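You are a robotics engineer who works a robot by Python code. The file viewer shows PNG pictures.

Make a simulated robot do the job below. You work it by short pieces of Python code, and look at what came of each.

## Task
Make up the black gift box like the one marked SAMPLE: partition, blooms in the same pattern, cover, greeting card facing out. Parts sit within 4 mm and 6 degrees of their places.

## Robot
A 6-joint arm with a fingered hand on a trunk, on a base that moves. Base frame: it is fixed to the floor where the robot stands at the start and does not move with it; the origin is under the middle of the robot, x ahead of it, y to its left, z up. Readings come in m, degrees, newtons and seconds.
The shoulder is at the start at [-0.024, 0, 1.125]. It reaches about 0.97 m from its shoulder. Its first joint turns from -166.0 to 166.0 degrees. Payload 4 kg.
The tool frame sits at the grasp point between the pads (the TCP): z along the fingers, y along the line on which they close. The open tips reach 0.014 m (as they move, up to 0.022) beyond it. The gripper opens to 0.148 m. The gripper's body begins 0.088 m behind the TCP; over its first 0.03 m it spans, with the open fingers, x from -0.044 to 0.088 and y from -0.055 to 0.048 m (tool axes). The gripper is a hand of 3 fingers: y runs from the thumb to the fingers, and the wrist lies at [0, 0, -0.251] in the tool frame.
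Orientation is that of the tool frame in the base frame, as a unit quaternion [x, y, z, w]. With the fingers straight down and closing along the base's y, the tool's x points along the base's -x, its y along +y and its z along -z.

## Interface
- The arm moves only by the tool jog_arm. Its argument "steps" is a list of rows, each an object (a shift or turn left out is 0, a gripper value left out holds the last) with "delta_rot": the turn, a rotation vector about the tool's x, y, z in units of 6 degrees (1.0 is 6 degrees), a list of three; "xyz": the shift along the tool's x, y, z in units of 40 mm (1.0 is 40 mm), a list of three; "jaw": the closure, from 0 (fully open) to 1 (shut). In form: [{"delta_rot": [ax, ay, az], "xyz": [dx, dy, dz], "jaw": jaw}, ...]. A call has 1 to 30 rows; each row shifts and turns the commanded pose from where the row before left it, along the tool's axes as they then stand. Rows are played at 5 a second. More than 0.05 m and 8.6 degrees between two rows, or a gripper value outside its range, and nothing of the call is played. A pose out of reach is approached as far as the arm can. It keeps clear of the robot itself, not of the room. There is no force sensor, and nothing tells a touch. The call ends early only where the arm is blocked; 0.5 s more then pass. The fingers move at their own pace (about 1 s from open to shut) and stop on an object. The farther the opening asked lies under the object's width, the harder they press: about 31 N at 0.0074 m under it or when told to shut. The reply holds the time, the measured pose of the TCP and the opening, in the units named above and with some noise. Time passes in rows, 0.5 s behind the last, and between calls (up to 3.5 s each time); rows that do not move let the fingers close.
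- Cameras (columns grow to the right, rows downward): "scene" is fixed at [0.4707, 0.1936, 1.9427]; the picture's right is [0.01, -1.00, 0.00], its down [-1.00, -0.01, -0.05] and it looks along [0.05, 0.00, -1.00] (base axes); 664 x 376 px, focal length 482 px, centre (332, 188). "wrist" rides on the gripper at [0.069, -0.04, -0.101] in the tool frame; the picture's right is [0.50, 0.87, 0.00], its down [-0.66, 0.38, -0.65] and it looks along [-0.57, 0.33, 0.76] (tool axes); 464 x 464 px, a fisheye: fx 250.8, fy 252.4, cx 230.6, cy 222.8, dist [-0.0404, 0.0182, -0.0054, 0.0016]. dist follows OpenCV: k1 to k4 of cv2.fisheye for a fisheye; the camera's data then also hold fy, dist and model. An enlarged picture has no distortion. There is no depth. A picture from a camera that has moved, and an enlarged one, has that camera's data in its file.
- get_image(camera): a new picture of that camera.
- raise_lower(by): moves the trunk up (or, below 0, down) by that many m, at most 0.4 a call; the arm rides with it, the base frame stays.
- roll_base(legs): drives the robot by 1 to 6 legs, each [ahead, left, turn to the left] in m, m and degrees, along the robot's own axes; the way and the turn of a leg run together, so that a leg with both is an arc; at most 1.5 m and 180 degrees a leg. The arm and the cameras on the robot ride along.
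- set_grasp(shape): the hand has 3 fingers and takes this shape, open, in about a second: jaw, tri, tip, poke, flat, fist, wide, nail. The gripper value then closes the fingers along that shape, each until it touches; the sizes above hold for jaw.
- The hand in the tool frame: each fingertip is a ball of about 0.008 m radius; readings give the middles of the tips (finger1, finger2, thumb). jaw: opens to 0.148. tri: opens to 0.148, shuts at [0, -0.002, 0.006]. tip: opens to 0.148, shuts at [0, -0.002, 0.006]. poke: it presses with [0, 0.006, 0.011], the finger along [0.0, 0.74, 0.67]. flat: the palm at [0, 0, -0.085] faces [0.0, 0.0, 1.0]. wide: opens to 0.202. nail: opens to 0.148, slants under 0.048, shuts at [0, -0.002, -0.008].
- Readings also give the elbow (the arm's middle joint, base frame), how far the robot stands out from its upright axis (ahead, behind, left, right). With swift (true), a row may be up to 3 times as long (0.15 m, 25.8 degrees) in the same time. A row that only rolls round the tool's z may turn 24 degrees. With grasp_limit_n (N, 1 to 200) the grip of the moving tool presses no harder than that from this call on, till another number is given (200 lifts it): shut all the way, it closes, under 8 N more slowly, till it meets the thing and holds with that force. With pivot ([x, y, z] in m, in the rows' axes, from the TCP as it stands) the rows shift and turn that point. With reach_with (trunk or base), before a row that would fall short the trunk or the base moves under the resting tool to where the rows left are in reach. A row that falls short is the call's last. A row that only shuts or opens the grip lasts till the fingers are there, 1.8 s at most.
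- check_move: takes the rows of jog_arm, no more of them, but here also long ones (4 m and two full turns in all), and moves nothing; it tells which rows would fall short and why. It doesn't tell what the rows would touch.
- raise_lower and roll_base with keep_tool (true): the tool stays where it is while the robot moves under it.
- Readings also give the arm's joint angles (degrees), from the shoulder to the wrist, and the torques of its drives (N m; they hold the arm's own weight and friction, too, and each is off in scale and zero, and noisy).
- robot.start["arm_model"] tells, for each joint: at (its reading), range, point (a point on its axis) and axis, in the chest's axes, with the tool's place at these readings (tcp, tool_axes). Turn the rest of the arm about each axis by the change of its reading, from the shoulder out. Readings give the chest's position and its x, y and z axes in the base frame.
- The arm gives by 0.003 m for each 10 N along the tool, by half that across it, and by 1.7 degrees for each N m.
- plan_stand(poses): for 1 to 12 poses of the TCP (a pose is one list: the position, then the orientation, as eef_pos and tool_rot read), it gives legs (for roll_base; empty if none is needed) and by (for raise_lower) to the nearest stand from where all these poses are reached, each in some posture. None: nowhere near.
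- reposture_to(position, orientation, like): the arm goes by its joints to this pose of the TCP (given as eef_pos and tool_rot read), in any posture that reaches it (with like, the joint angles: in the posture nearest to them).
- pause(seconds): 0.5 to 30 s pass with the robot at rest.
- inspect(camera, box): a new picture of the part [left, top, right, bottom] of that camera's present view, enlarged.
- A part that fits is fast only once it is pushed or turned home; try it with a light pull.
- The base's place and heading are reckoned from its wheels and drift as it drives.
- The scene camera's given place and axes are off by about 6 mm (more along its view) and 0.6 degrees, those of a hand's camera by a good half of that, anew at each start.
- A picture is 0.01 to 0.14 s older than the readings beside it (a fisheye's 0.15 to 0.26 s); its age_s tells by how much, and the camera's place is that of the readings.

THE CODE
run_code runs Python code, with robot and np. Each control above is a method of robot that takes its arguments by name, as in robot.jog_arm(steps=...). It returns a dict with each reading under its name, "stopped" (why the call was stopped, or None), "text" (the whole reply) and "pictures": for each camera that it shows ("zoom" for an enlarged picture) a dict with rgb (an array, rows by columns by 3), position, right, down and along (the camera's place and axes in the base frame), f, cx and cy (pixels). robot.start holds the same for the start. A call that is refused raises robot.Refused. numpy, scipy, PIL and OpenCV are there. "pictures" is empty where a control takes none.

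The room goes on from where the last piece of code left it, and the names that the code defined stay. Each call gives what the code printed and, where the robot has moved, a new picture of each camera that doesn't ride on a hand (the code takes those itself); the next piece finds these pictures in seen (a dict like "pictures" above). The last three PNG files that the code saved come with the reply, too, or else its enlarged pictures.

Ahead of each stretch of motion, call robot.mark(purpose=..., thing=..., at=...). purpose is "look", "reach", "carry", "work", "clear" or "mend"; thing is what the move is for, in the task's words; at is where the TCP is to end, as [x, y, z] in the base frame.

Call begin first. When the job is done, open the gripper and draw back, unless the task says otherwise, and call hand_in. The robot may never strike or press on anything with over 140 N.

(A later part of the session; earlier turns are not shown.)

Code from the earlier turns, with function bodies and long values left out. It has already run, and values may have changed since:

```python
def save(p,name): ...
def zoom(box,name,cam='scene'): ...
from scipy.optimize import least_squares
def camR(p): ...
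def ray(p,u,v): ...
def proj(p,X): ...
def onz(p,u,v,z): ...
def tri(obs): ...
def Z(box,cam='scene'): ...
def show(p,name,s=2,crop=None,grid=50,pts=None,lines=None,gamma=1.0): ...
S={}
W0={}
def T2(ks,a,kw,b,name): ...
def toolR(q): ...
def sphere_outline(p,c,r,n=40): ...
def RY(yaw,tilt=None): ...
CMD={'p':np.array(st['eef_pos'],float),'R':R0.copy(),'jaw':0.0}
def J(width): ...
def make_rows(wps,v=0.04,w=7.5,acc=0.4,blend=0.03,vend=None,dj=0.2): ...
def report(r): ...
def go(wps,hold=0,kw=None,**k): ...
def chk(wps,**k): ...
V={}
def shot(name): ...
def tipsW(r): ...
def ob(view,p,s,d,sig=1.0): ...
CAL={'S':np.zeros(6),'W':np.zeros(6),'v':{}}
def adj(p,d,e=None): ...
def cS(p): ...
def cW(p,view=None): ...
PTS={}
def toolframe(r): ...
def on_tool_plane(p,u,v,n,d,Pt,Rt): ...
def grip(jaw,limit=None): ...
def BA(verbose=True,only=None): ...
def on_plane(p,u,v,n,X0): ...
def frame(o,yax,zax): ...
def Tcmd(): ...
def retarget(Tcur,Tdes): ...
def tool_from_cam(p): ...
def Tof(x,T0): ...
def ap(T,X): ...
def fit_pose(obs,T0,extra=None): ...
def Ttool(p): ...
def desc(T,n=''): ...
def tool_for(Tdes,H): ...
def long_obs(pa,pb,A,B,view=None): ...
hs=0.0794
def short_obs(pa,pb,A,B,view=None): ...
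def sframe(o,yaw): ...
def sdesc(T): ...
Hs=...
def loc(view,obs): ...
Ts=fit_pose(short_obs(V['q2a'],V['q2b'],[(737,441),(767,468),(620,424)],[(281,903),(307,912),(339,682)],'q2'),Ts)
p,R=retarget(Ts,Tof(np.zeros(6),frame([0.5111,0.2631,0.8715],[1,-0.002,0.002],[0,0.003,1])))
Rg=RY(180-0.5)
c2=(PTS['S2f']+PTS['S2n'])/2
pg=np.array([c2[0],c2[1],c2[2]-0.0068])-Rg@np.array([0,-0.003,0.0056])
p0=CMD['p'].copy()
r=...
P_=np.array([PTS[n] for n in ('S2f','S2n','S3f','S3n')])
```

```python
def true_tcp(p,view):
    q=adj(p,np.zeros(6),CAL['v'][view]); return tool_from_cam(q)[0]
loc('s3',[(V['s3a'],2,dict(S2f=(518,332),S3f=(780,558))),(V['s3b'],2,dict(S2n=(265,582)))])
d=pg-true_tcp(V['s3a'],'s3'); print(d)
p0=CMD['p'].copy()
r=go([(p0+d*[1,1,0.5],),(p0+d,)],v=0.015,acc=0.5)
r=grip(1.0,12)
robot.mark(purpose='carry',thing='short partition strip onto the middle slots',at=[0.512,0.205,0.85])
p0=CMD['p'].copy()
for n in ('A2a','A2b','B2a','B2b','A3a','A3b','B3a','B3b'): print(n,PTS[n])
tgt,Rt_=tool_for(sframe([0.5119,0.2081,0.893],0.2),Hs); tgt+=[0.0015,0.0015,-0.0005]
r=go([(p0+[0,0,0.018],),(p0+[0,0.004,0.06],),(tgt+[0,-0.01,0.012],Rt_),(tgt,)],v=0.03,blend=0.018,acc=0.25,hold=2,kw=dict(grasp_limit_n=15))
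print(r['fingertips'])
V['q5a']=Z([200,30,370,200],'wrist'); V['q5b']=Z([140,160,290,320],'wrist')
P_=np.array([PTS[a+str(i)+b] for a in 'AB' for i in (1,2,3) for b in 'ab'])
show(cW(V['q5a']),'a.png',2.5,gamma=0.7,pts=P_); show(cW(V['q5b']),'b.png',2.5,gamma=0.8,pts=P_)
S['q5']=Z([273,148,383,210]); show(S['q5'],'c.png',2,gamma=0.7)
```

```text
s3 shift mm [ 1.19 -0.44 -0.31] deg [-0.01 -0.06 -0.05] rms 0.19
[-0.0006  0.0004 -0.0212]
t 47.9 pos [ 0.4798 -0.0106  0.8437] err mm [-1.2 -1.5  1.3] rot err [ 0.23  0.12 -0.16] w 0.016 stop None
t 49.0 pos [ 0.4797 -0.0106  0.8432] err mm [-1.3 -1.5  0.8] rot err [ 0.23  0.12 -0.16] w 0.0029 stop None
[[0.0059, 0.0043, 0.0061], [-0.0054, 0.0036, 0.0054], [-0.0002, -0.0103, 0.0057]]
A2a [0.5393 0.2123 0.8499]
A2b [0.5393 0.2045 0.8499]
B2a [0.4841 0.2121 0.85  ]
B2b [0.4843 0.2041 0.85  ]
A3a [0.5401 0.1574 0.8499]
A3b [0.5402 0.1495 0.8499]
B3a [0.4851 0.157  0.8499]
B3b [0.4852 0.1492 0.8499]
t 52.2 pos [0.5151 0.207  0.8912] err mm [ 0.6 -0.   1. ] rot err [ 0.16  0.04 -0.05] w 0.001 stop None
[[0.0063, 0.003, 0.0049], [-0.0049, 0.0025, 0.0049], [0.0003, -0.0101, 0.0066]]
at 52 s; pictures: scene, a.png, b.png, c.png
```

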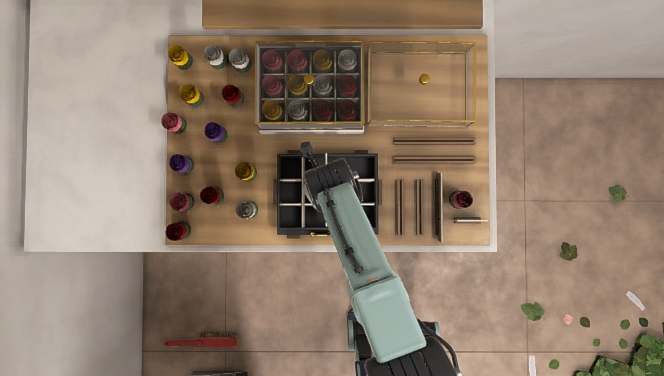

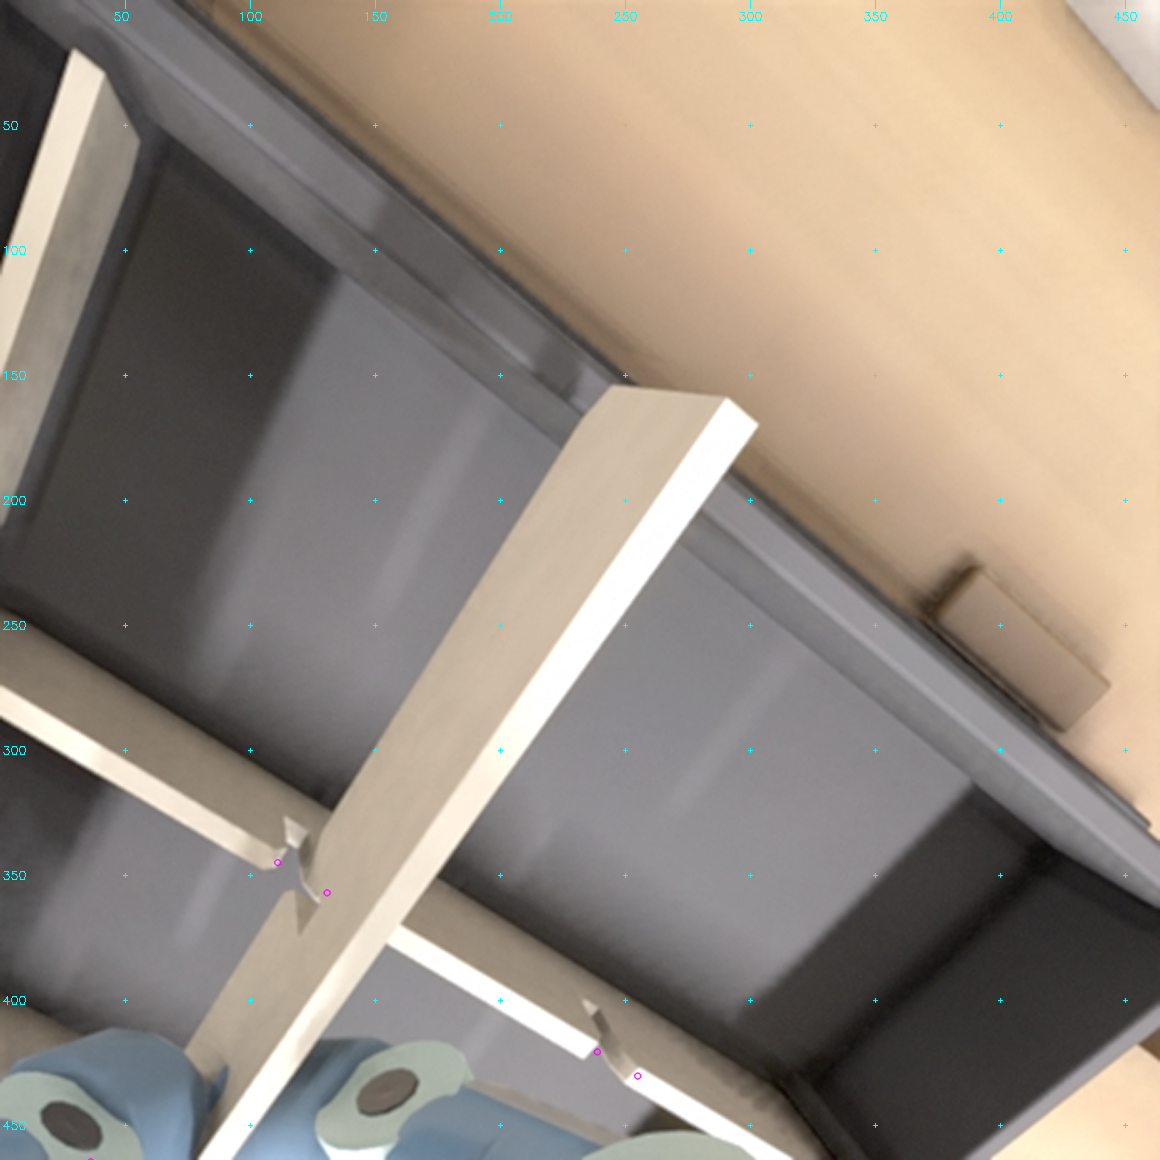

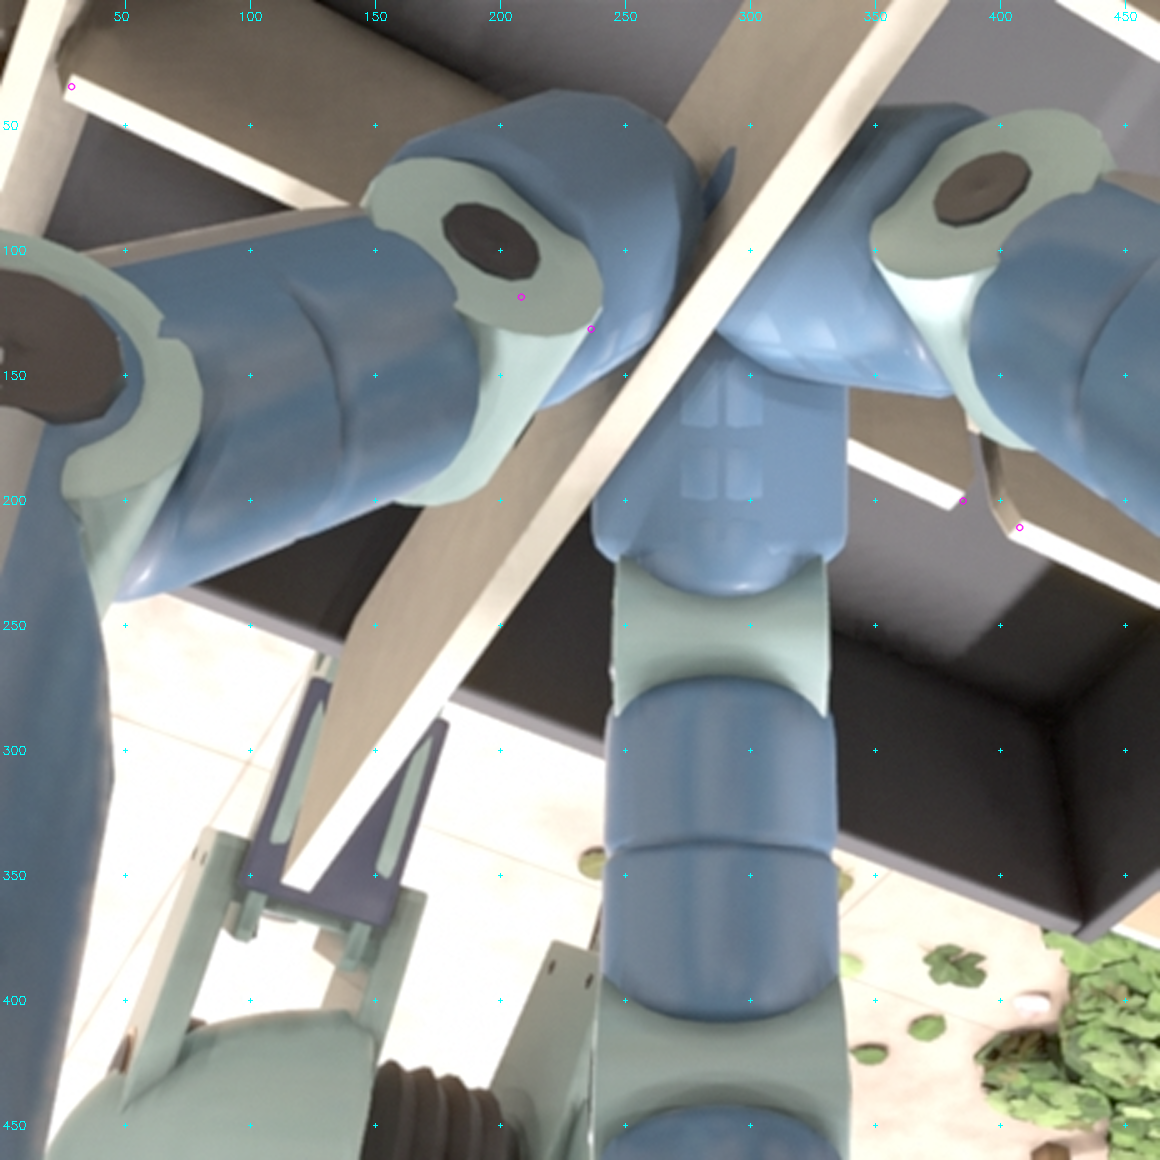

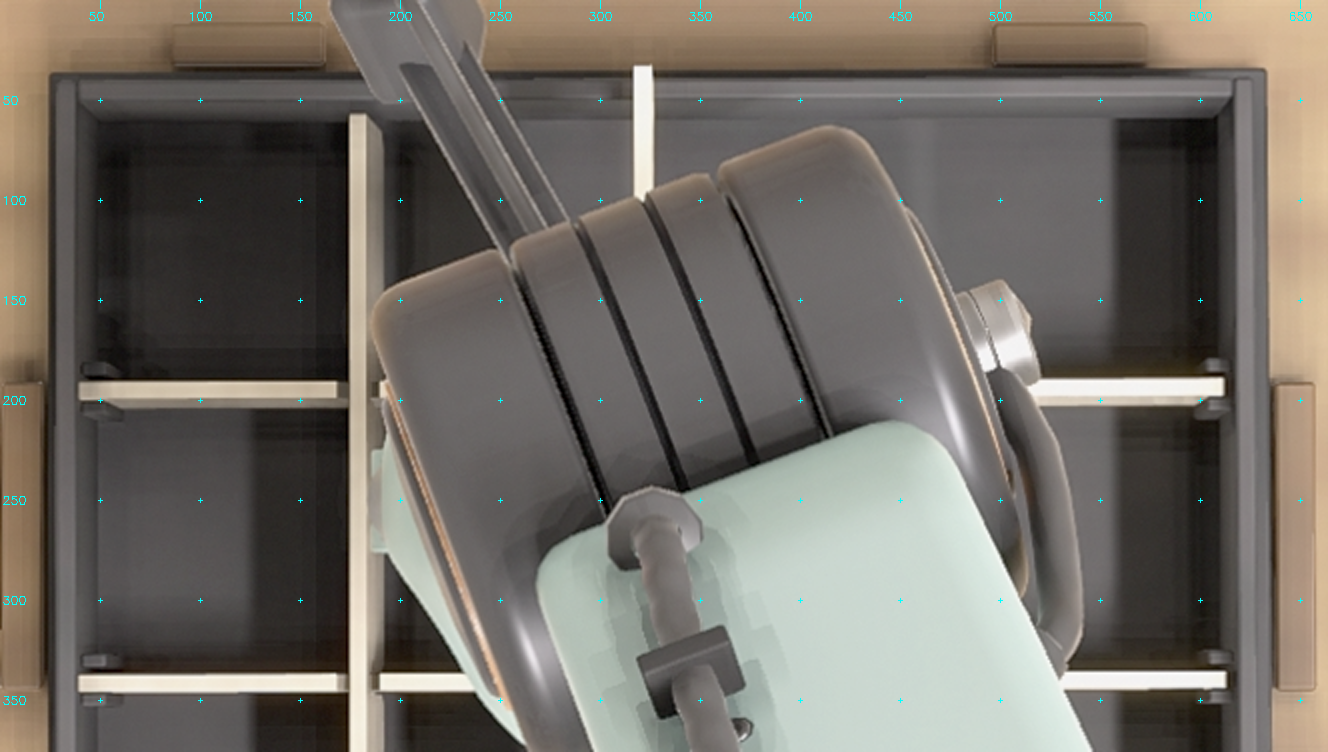

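```python
for n in list(PTS):
    if n[0]=='A' and len(n)==3: PTS[n]=PTS[n]+[0,0.00075,0]
    if n[0]=='B' and len(n)==3: PTS[n]=PTS[n]+[0,0.0002,0]
loc('q5',[(V['q5a'],2.5,dict(A2a=(272,859),A3a=(590,1050),A3b=(629,1074))),(V['q5b'],2.5,dict(B1b=(67,87),B3a=(955,502),B3b=(1014,528),vNR=(1086,941)))])
o_=short_obs(V['q5a'],V['q5b'],[(727,397),(758,425),(612,385)],[(281,883),(312,892),(340,657)],'q5')
Ts=fit_pose(o_+[(cS(S['q5']),(0,hs,0),643/2,66/2)],sframe([0.5116,0.208,0.893],0.1)); sdesc(Ts)
def slot(i):
    a=(PTS['A%da'%i]+PTS['A%db'%i])/2; b=(PTS['B%da'%i]+PTS['B%db'%i])/2; return (a+b)/2,np.degrees(np.arctan2(a[1]-b[1],a[0]-b[0]))
cs,yw=slot(2); print(cs,yw)
p,R=retarget(Ts,sframe([cs[0],cs[1],0.891],yw)); print(p-CMD['p'])
r=go([(p,R),(p+[0,0,-0.0195],)],v=0.008,w=2,acc=0.5,blend=0.002,hold=2)
V['q6a']=Z([200,30,370,200],'wrist'); V['q6b']=Z([140,160,290,320],'wrist')
P_=np.array([PTS[a+str(i)+b] for a in 'AB' for i in (1,2,3) for b in 'ab'])
show(cW(V['q6a']),'a.png',2.5,gamma=0.7,pts=P_); show(cW(V['q6b']),'b.png',2.5,gamma=0.8,pts=P_)
S['q6']=Z([273,148,383,210]); show(S['q6'],'c.png',2,gamma=0.7)
```

```text
q5 shift mm [ 0.35 -0.21  0.24] deg [-0.01 -0.07  0.08] rms 0.62
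fit rms 0.34 px sd mm [0.15 0.16 0.36] deg [0.29 0.4  0.11]
centre [0.5159 0.2094 0.8927] yaw 0.91 pitch(far end up) 0.69 lean(top to +Y) -0.45
 slots mid [0.5436 0.2099 0.8755 0.4886 0.2091 0.8748]  ends low [0.5957 0.2109 0.8634 0.4369 0.2083 0.8615]
[0.5118 0.2087 0.8499] 0.8977605772484768
[-0.0042 -0.0007 -0.0016]
t 53.7 pos [0.5097 0.2043 0.8695] err mm [-0.6 -2.1  0.4] rot err [ 0.04  0.16 -0.13] w 0.0001 stop None
at 54 s; pictures: scene, a.png, b.png, c.png
```

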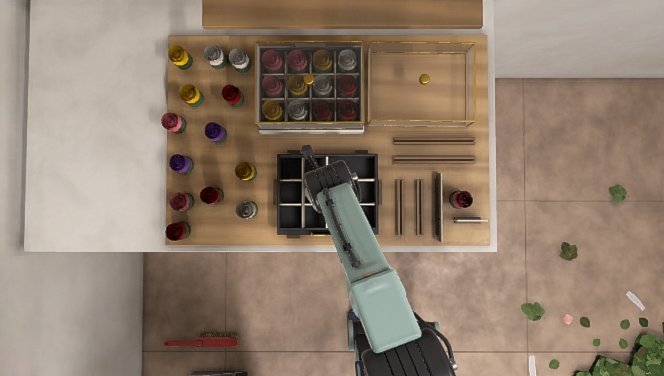

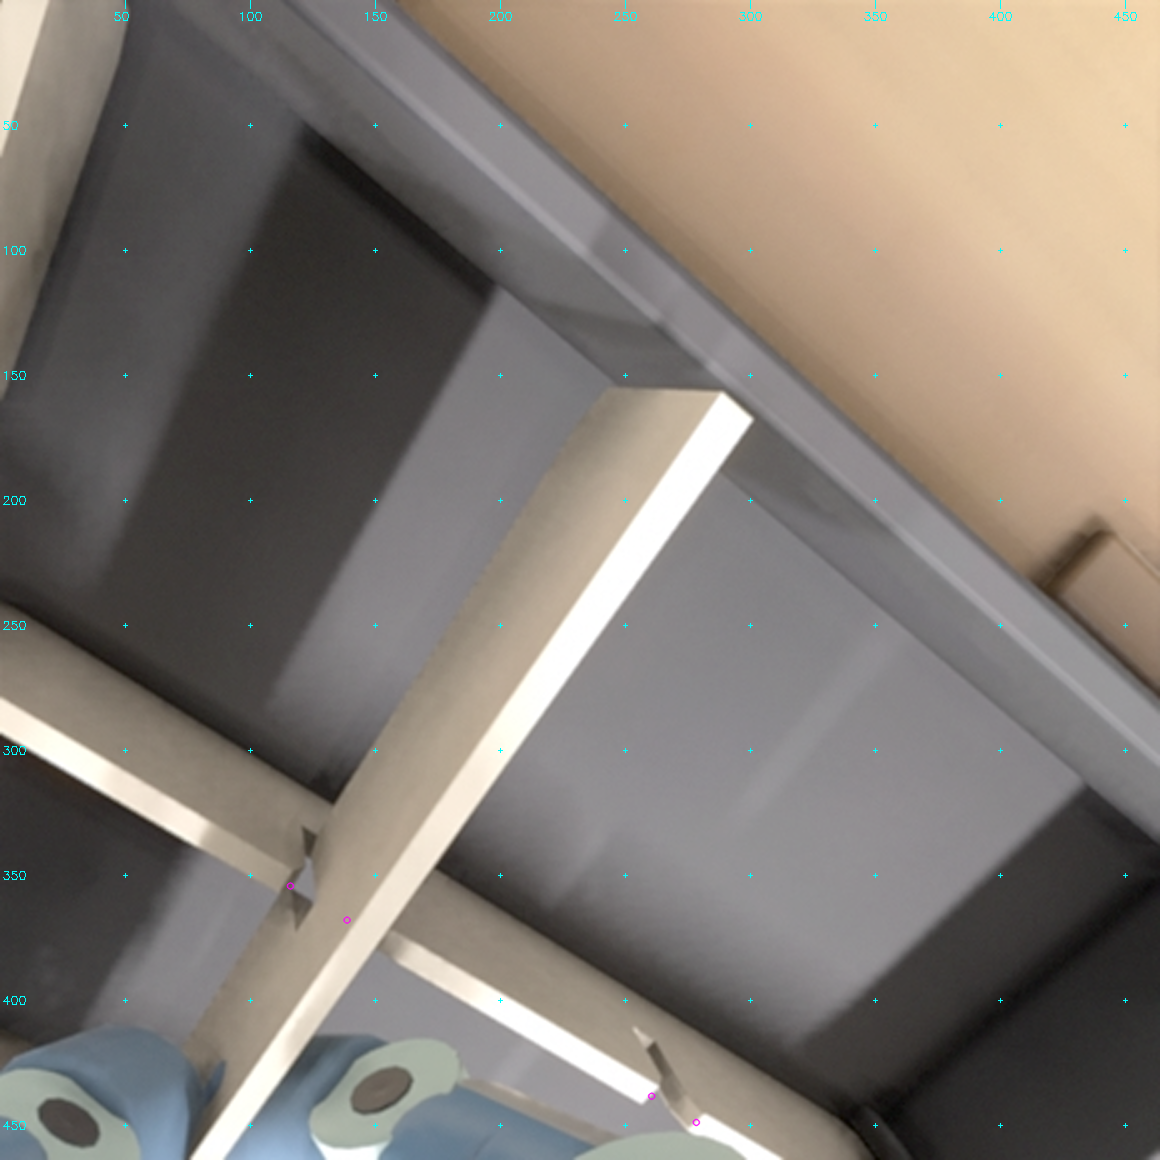

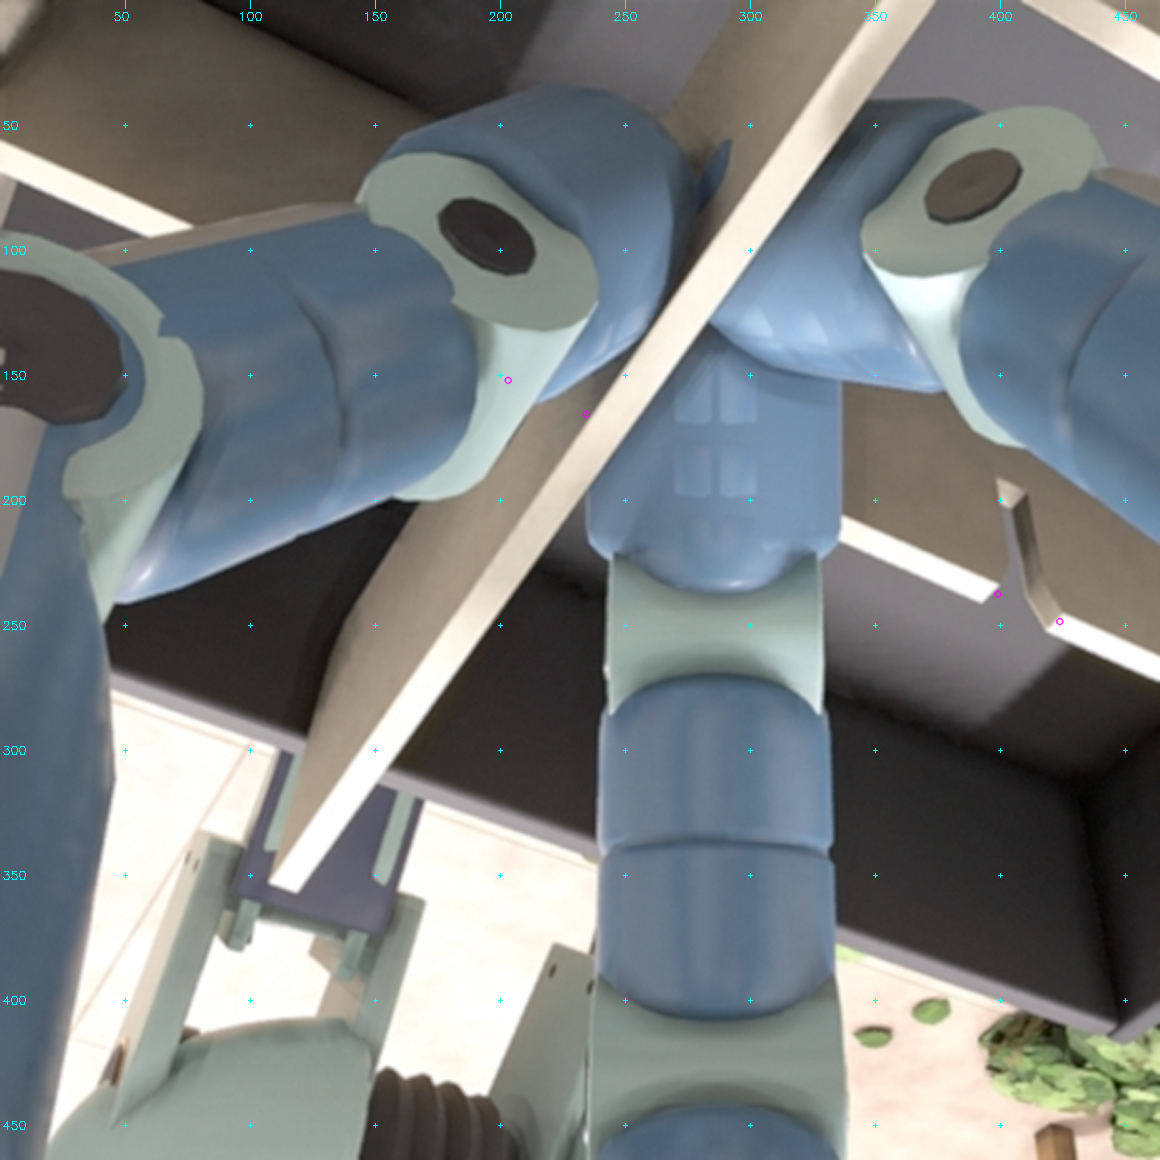

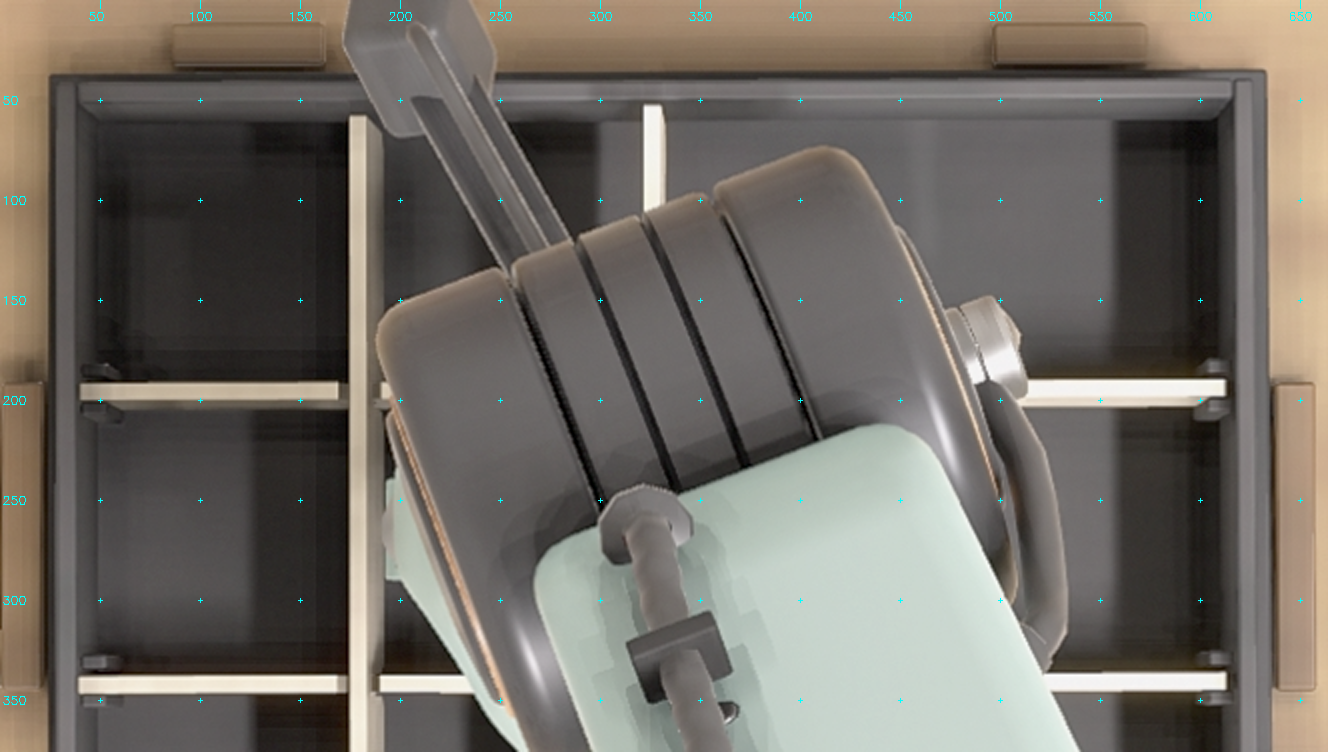

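```python
loc('q6',[(V['q6a'],2.5,dict(A2a=(285,880),A3a=(651,1095),A3b=(696,1121))),(V['q6b'],2.5,dict(B3a=(990,593),B3b=(1054,621),vNR=(1119,1040)))])
o_=short_obs(V['q6a'],V['q6b'],[(723,391),(754,419),(609,387)],[(268,884),(298,893),(330,660)],'q6')
Ts=fit_pose(o_+[(cS(S['q6']),(0,hs,0),654/2,102/2)],Ts); sdesc(Ts)
print(PTS['A2a'],PTS['A2b'],PTS['B2a'],PTS['B2b'])
```

```text
q6 shift mm [-0.46 -1.13 -0.82] deg [-0.02  0.1   0.21] rms 0.52
fit rms 0.38 px sd mm [0.15 0.16 0.37] deg [0.3  0.4  0.11]
centre [0.5115 0.2083 0.8711] yaw 0.48 pitch(far end up) -1.32 lean(top to +Y) 0.62
 slots mid [0.5386 0.2084 0.853  0.4836 0.2079 0.8543]  ends low [0.5902 0.2087 0.8391 0.4314 0.2073 0.8428]
[0.5393 0.213  0.8499] [0.5393 0.2052 0.8499] [0.4841 0.2123 0.85  ] [0.4843 0.2043 0.85  ]
at 54 s; pictures: none, as the robot has not moved
```

```python
p,R=retarget(Ts,sframe([0.5118,0.2087,0.870],0.7)); print(p-CMD['p'])
r=go([(p,R),(p+[0,0,-0.0165],)],v=0.006,w=2,acc=0.5,blend=0.001,hold=0)
print(r['joint torques'],r['fingertips'])
V['q7a']=Z([200,30,370,200],'wrist'); V['q7b']=Z([140,160,290,320],'wrist')
show(cW(V['q7a']),'a.png',1.5,gamma=0.7); show(cW(V['q7b']),'b.png',1.5,gamma=0.8)
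# bloom beside the last short strip
S['pk']=Z([430,180,500,235]); 
q=cS(S['short'])
for z in (0.868,0.872,0.876): print(z,onz(q,985/2,322/2,z),onz(q,1067/2,330/2,z),onz(q,985/2,243/2,z),onz(q,985/2,404/2,z))
print(tri([(cS(S['short']),985/2,322/2),(cW(W0['strips'],'w0'),272/2.5,602/2.5),(cW(V['h1b'],'h1'),838/2.5,1078/2.5)]))
print('base left edge',onz(q,842/2,325/2,0.812),'base near',onz(q,925/2,410/2,0.82))
```

```text
[ 0.0004  0.0004 -0.0012]
t 55.0 pos [0.5092 0.2061 0.8525] err mm [-1.5 -0.7  1.1] rot err [-0.01  0.2   0.1 ] w 0.0008 stop None
[-0.77, -21.67, 1.02, -5.47, 0.08, -0.1, -0.07] [[0.0058, 0.0033, 0.0059], [-0.0049, 0.0025, 0.0049], [0.0, -0.0103, 0.0061]]
0.868 [ 0.4987 -0.0969  0.868 ] [ 0.497  -0.1163  0.868 ] [ 0.5174 -0.0969  0.868 ] [ 0.4793 -0.0969  0.868 ]
0.872 [ 0.4986 -0.0958  0.872 ] [ 0.497  -0.1151  0.872 ] [ 0.5173 -0.0958  0.872 ] [ 0.4793 -0.0958  0.872 ]
0.876 [ 0.4985 -0.0948  0.876 ] [ 0.4969 -0.114   0.876 ] [ 0.5171 -0.0948  0.876 ] [ 0.4793 -0.0947  0.876 ]
(array([ 0.4984, -0.0972,  0.8689]), [0.0006, 0.0026, 0.0022])
base left edge [ 0.4989 -0.0764  0.812 ] base near [ 0.4779 -0.095   0.82  ]
at 55 s; pictures: scene, a.png, b.png
```

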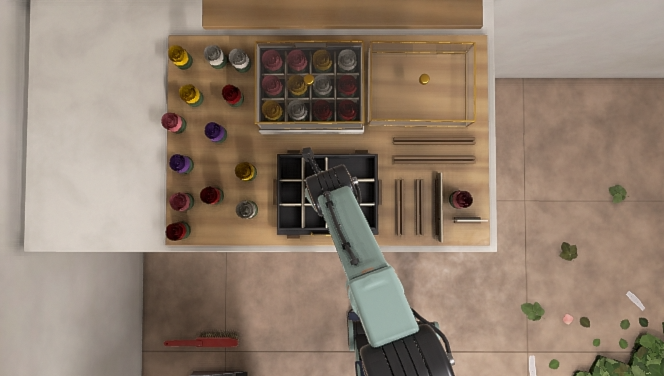

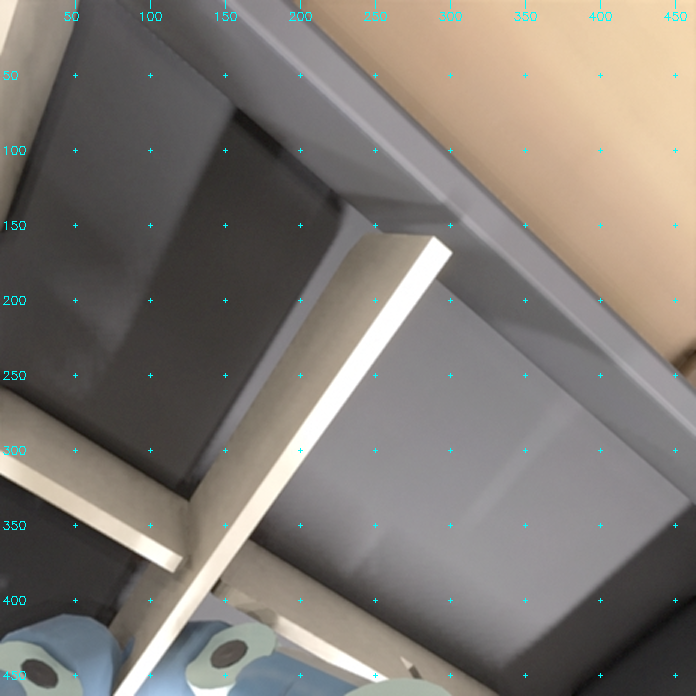

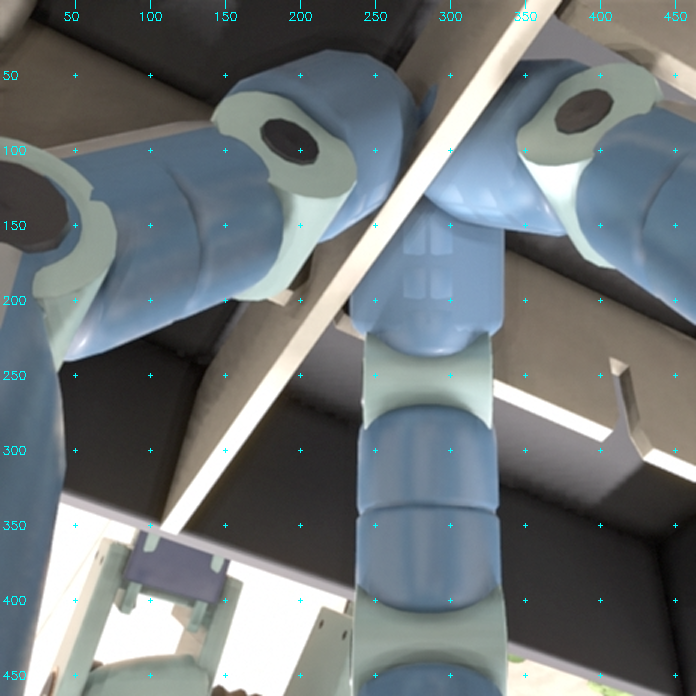

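```python
FD=np.array([[0.866,0.5,0],[-0.866,0.5,0],[0,-1,0]])
def finger_pts(w,n=14):
    "centre line samples of the three fingers in the tool frame, with radii"
    r0=w/2+0.008
    r1=np.interp(r0,[0.007,0.0225,0.082],[0.0235,0.038,0.0772]); z1=np.interp(r0,[0.007,0.0225,0.082],[-0.0112,-0.0115,-0.017])
    r2=np.interp(r0,[0.007,0.0225,0.082],[0.041,0.0525,0.065]); z2=np.interp(r0,[0.007,0.0225,0.082],[-0.0415,-0.043,-0.05])
    K=np.array([[r0+0.002,0.006,0.009],[r1,z1,0.0115],[r2,z2,0.013],[0.036,-0.088,0.013]])
    Q=np.concatenate([np.linspace(K[i],K[i+1],n) for i in range(3)])
    X=np.concatenate([np.outer(Q[:,0],d)+np.outer(Q[:,1],[0,0,1]) for d in FD]); return X,np.tile(Q[:,2],3)
def cyl_dist(X,c,r,z0,z1):
    dr=np.hypot(X[:,0]-c[0],X[:,1]-c[1])-r; dz=np.maximum(X[:,2]-z1,z0-X[:,2])
    return np.where((dr<0)&(dz<0),np.maximum(dr,dz),np.hypot(np.maximum(dr,0),np.maximum(dz,0)))
def box_dist(X,lo,hi):
    d=np.maximum(np.array(lo)-X,X-np.array(hi)); return np.where((d<0).all(1),d.max(1),np.linalg.norm(np.maximum(d,0),axis=1))
c3=(PTS['S3f']+PTS['S3n'])/2
for dx in (-0.004,0,0.003):
  for tl in (0,6,10,14):
    Rg=RY(180-0.5,[-tl,0,0]); pg=np.array([c3[0]+dx,c3[1],c3[2]-0.0068])-Rg@np.array([0,-0.003,0.0056])
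    X,rad=finger_pts(0.012); Xw=X@Rg.T+pg
    print(dx,tl,'bloom %.1f'%(1e3*(cyl_dist(Xw,(0.4986,-0.0965),0.02,0.835,0.874)-rad).min()),'card %.1f'%(1e3*(box_dist(Xw,(0.449,-0.152,0.81),(0.453,-0.083,0.861))-rad).min()))
```

```text
-0.004 0 bloom -7.6 card -1.3
-0.004 6 bloom -4.2 card 1.6
-0.004 10 bloom -2.1 card 3.4
-0.004 14 bloom -0.4 card 5.2
0 0 bloom -5.4 card -1.7
0 6 bloom -2.6 card 1.5
0 10 bloom -1.0 card 3.4
0 14 bloom 0.4 card 5.3
0.003 0 bloom -3.7 card -1.7
0.003 6 bloom -1.4 card 1.6
0.003 10 bloom -0.1 card 3.6
0.003 14 bloom 1.3 card 5.5
at 55 s; pictures: none, as the robot has not moved
```

```python
Rg=RY(180-0.5,[-16,0,0]); pg=np.array([c3[0]+0.005,c3[1],c3[2]-0.0082])-Rg@np.array([0,-0.003,0.0056])
X,rad=finger_pts(0.012)
for dz in (0,0.005,0.01,0.02):
    Xw=X@Rg.T+pg+[0,0,dz]; print((cyl_dist(Xw,(0.4986,-0.0965),0.02,0.835,0.874)-rad).min(),(box_dist(Xw,(0.449,-0.152,0.81),(0.453,-0.083,0.861))-rad).min())
robot.mark(purpose='clear',thing='short partition strip',at=[0.51,0.206,0.89])
r=grip(J(0.009))
V['q8a']=Z([200,30,370,200],'wrist'); show(cW(V['q8a']),'c.png',1.5,gamma=0.7)
robot.mark(purpose='reach',thing='third short partition strip',at=pg.tolist())
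p0=CMD['p'].copy()
r=go([(p0+[0,0,0.014],),(p0+[0,-0.005,0.042],None,J(0.0125)),(pg+[0,0.01,0.05],Rg),(pg+[0.0012,0.001,0.02],)],v=0.04,w=8,blend=0.02,acc=0.3,hold=2)
print(r['fingertips'])
V['s4a']=Z([200,30,370,200],'wrist'); V['s4b']=Z([140,130,400,330],'wrist')
P_=np.array([PTS[n] for n in ('S3f','S3n','cardL','cardR')])
show(cW(V['s4a']),'a.png',2,gamma=0.7,pts=P_); show(cW(V['s4b']),'b.png',2.5,pts=P_)
```

```text
0.002640252319100908 0.006638959184791024
0.002640252319100908 0.007407257037071862
0.002640252319100908 0.008538232469911252
0.002671816763390308 0.013021502428839728
t 56.0 pos [0.5093 0.2061 0.8527] err mm [-1.4 -0.7  1.3] rot err [-0.01  0.2   0.1 ] w 0.0083 stop None
[[0.009, 0.0051, 0.0054], [-0.0076, 0.0053, 0.0055], [0.0004, -0.0134, 0.0063]]
t 58.9 pos [ 0.4867 -0.0544  0.8643] err mm [ 0.  -1.6  1.6] rot err [ 0.01  0.14 -0.17] w 0.011 stop None
[[0.012, 0.0071, 0.0059], [-0.0116, 0.0071, 0.0056], [0.0, -0.0134, 0.0063]]
at 59 s; pictures: scene, c.png, a.png, b.png
```

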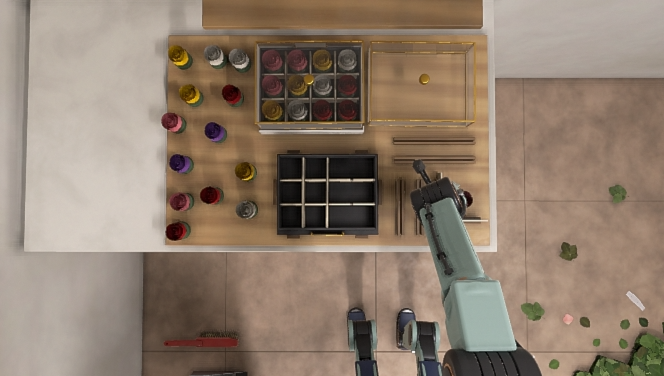

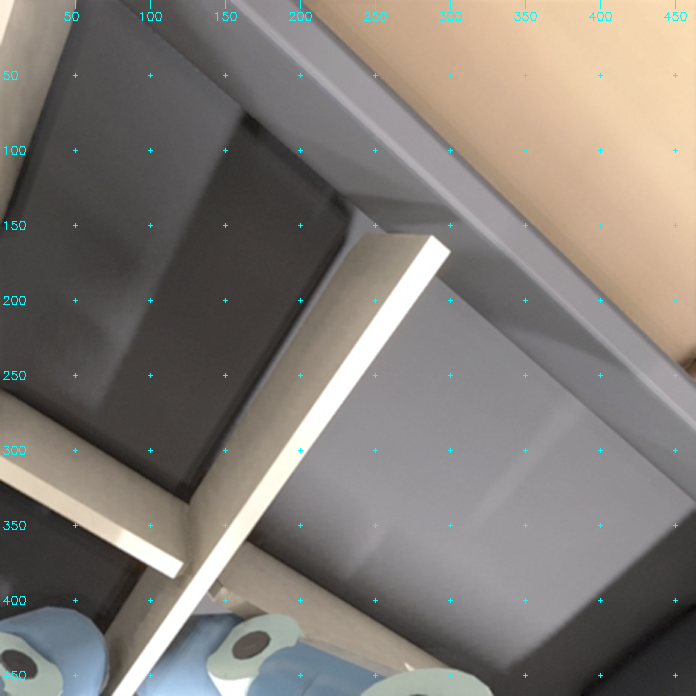

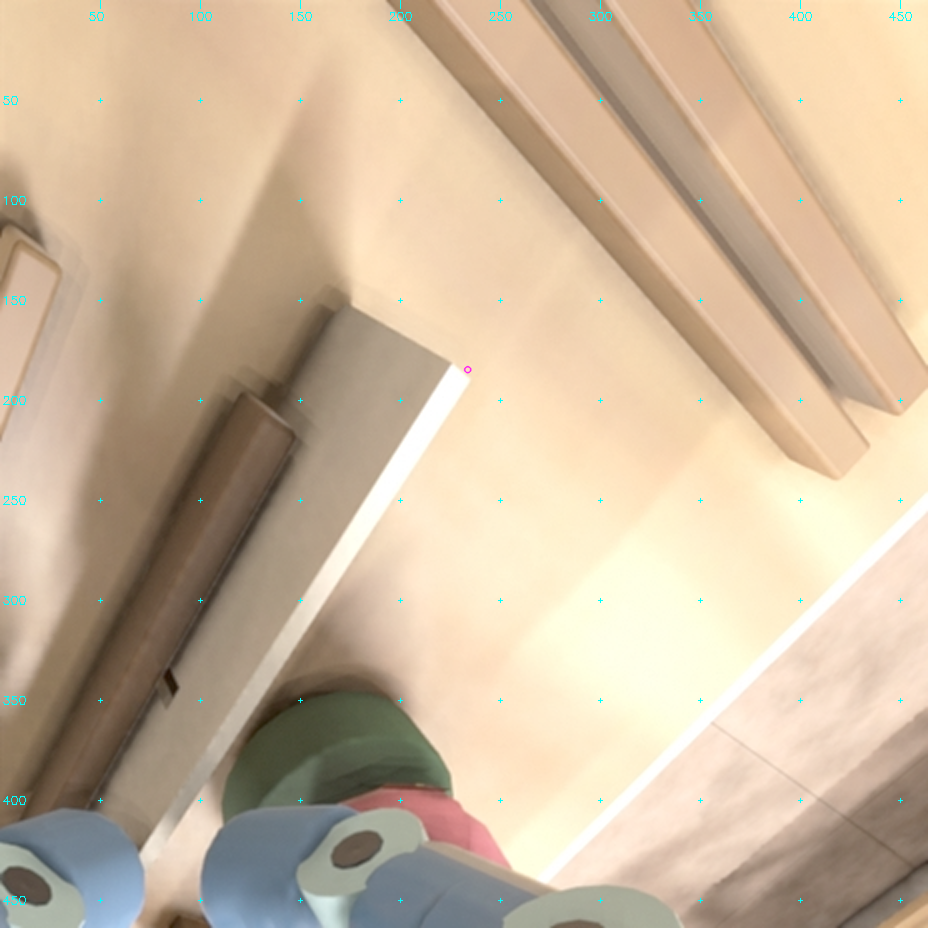

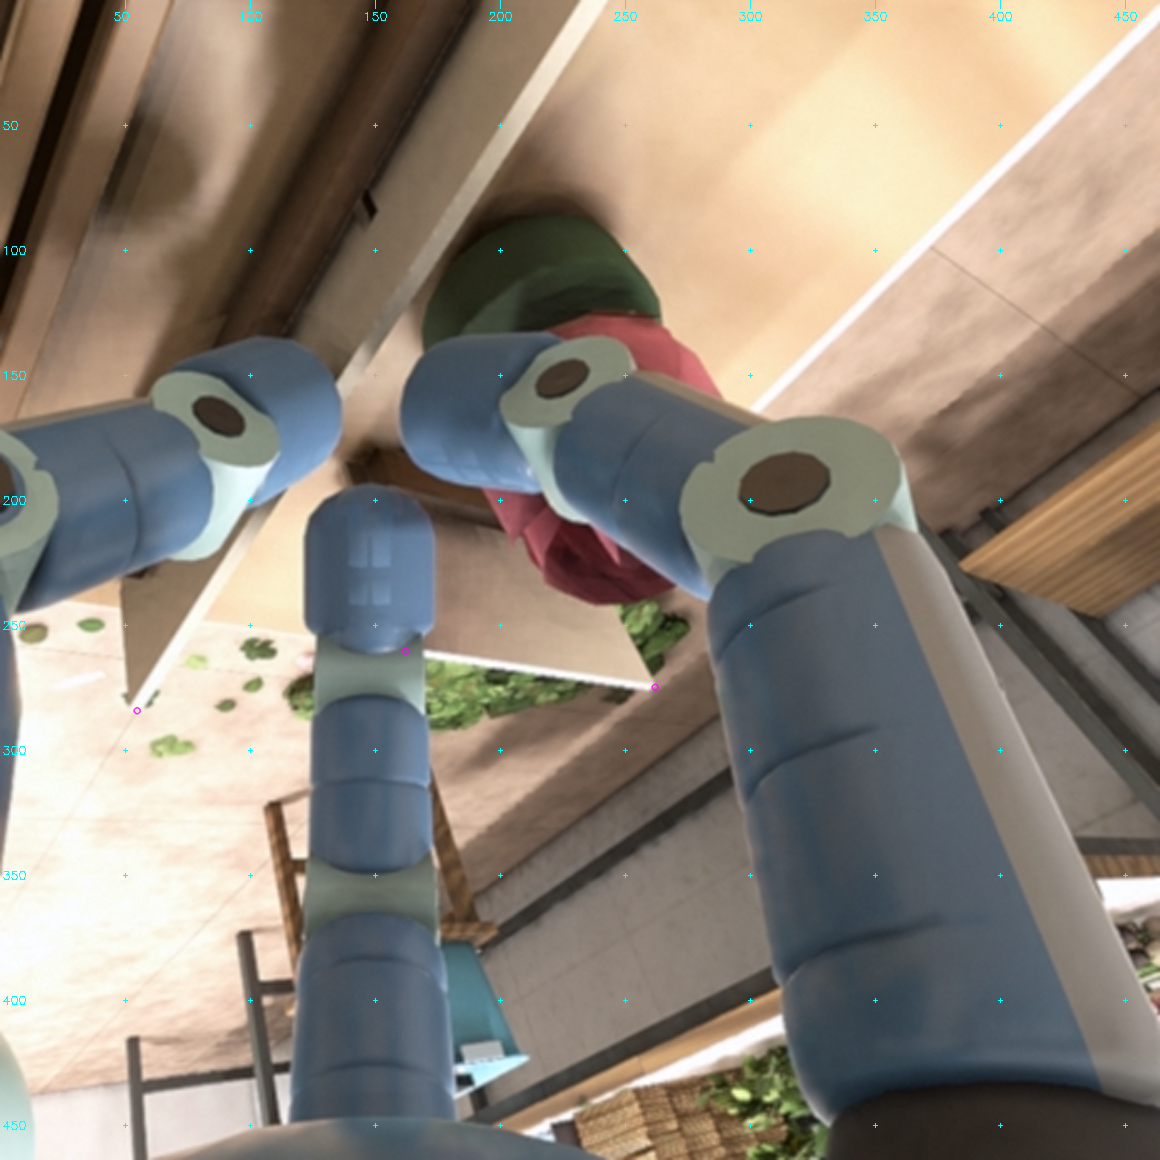

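```python
loc('s4',[(V['s4a'],2,dict(S3f=(461,371))),(V['s4b'],2.5,dict(S3n=(137,707),cardR=(654,688)))])
d=pg-true_tcp(V['s4a'],'s4'); print(d)
p0=CMD['p'].copy()
r=go([(p0+d*[1,1,0.5],),(p0+d,)],v=0.012,acc=0.5)
r=grip(1.0,8)
V['s5b']=Z([140,130,400,330],'wrist'); show(cW(V['s5b']),'c.png',2)
robot.mark(purpose='carry',thing='short partition strip onto the right slots',at=[0.518,0.15,0.855])
p0=CMD['p'].copy()
r=go([(p0+[0,0.001,0.016],),(p0+[0,0.008,0.058],RY(180-0.5,[-7,0,0]))],v=0.015,w=3,acc=0.4,blend=0.005,hold=1,kw=dict(grasp_limit_n=15))
print(r['fingertips'])
V['s6a']=Z([200,30,370,200],'wrist'); V['s6b']=Z([140,160,290,320],'wrist')
show(cW(V['s6a']),'a.png',2.5,gamma=0.9); show(cW(V['s6b']),'b.png',2.5)
```

```text
s4 shift mm [ 0.38 -0.1   0.69] deg [ 0.11  0.01 -0.06] rms 0.7
[-0.0014  0.0007 -0.0208]
t 59.9 pos [ 0.4845 -0.0511  0.8432] err mm [-0.8  1.1  1.3] rot err [ 0.01  0.14 -0.17] w 0.011 stop None
t 60.8 pos [ 0.4845 -0.051   0.8434] err mm [-0.8  1.2  1.5] rot err [ 0.01  0.14 -0.17] w 0.0 stop None
[[0.0061, 0.0032, 0.0077], [-0.0069, 0.0045, 0.0074], [0.0005, -0.0103, 0.0072]]
t 62.5 pos [ 0.4832 -0.0471  0.901 ] err mm [-2.1 -2.9  1.1] rot err [-0.11 -0.03 -0.04] w 0.0006 stop None
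[[0.0054, 0.0043, 0.0049], [-0.0054, 0.0038, 0.0047], [-0.0001, -0.0091, 0.0062]]
at 63 s; pictures: scene, c.png, a.png, b.png
```

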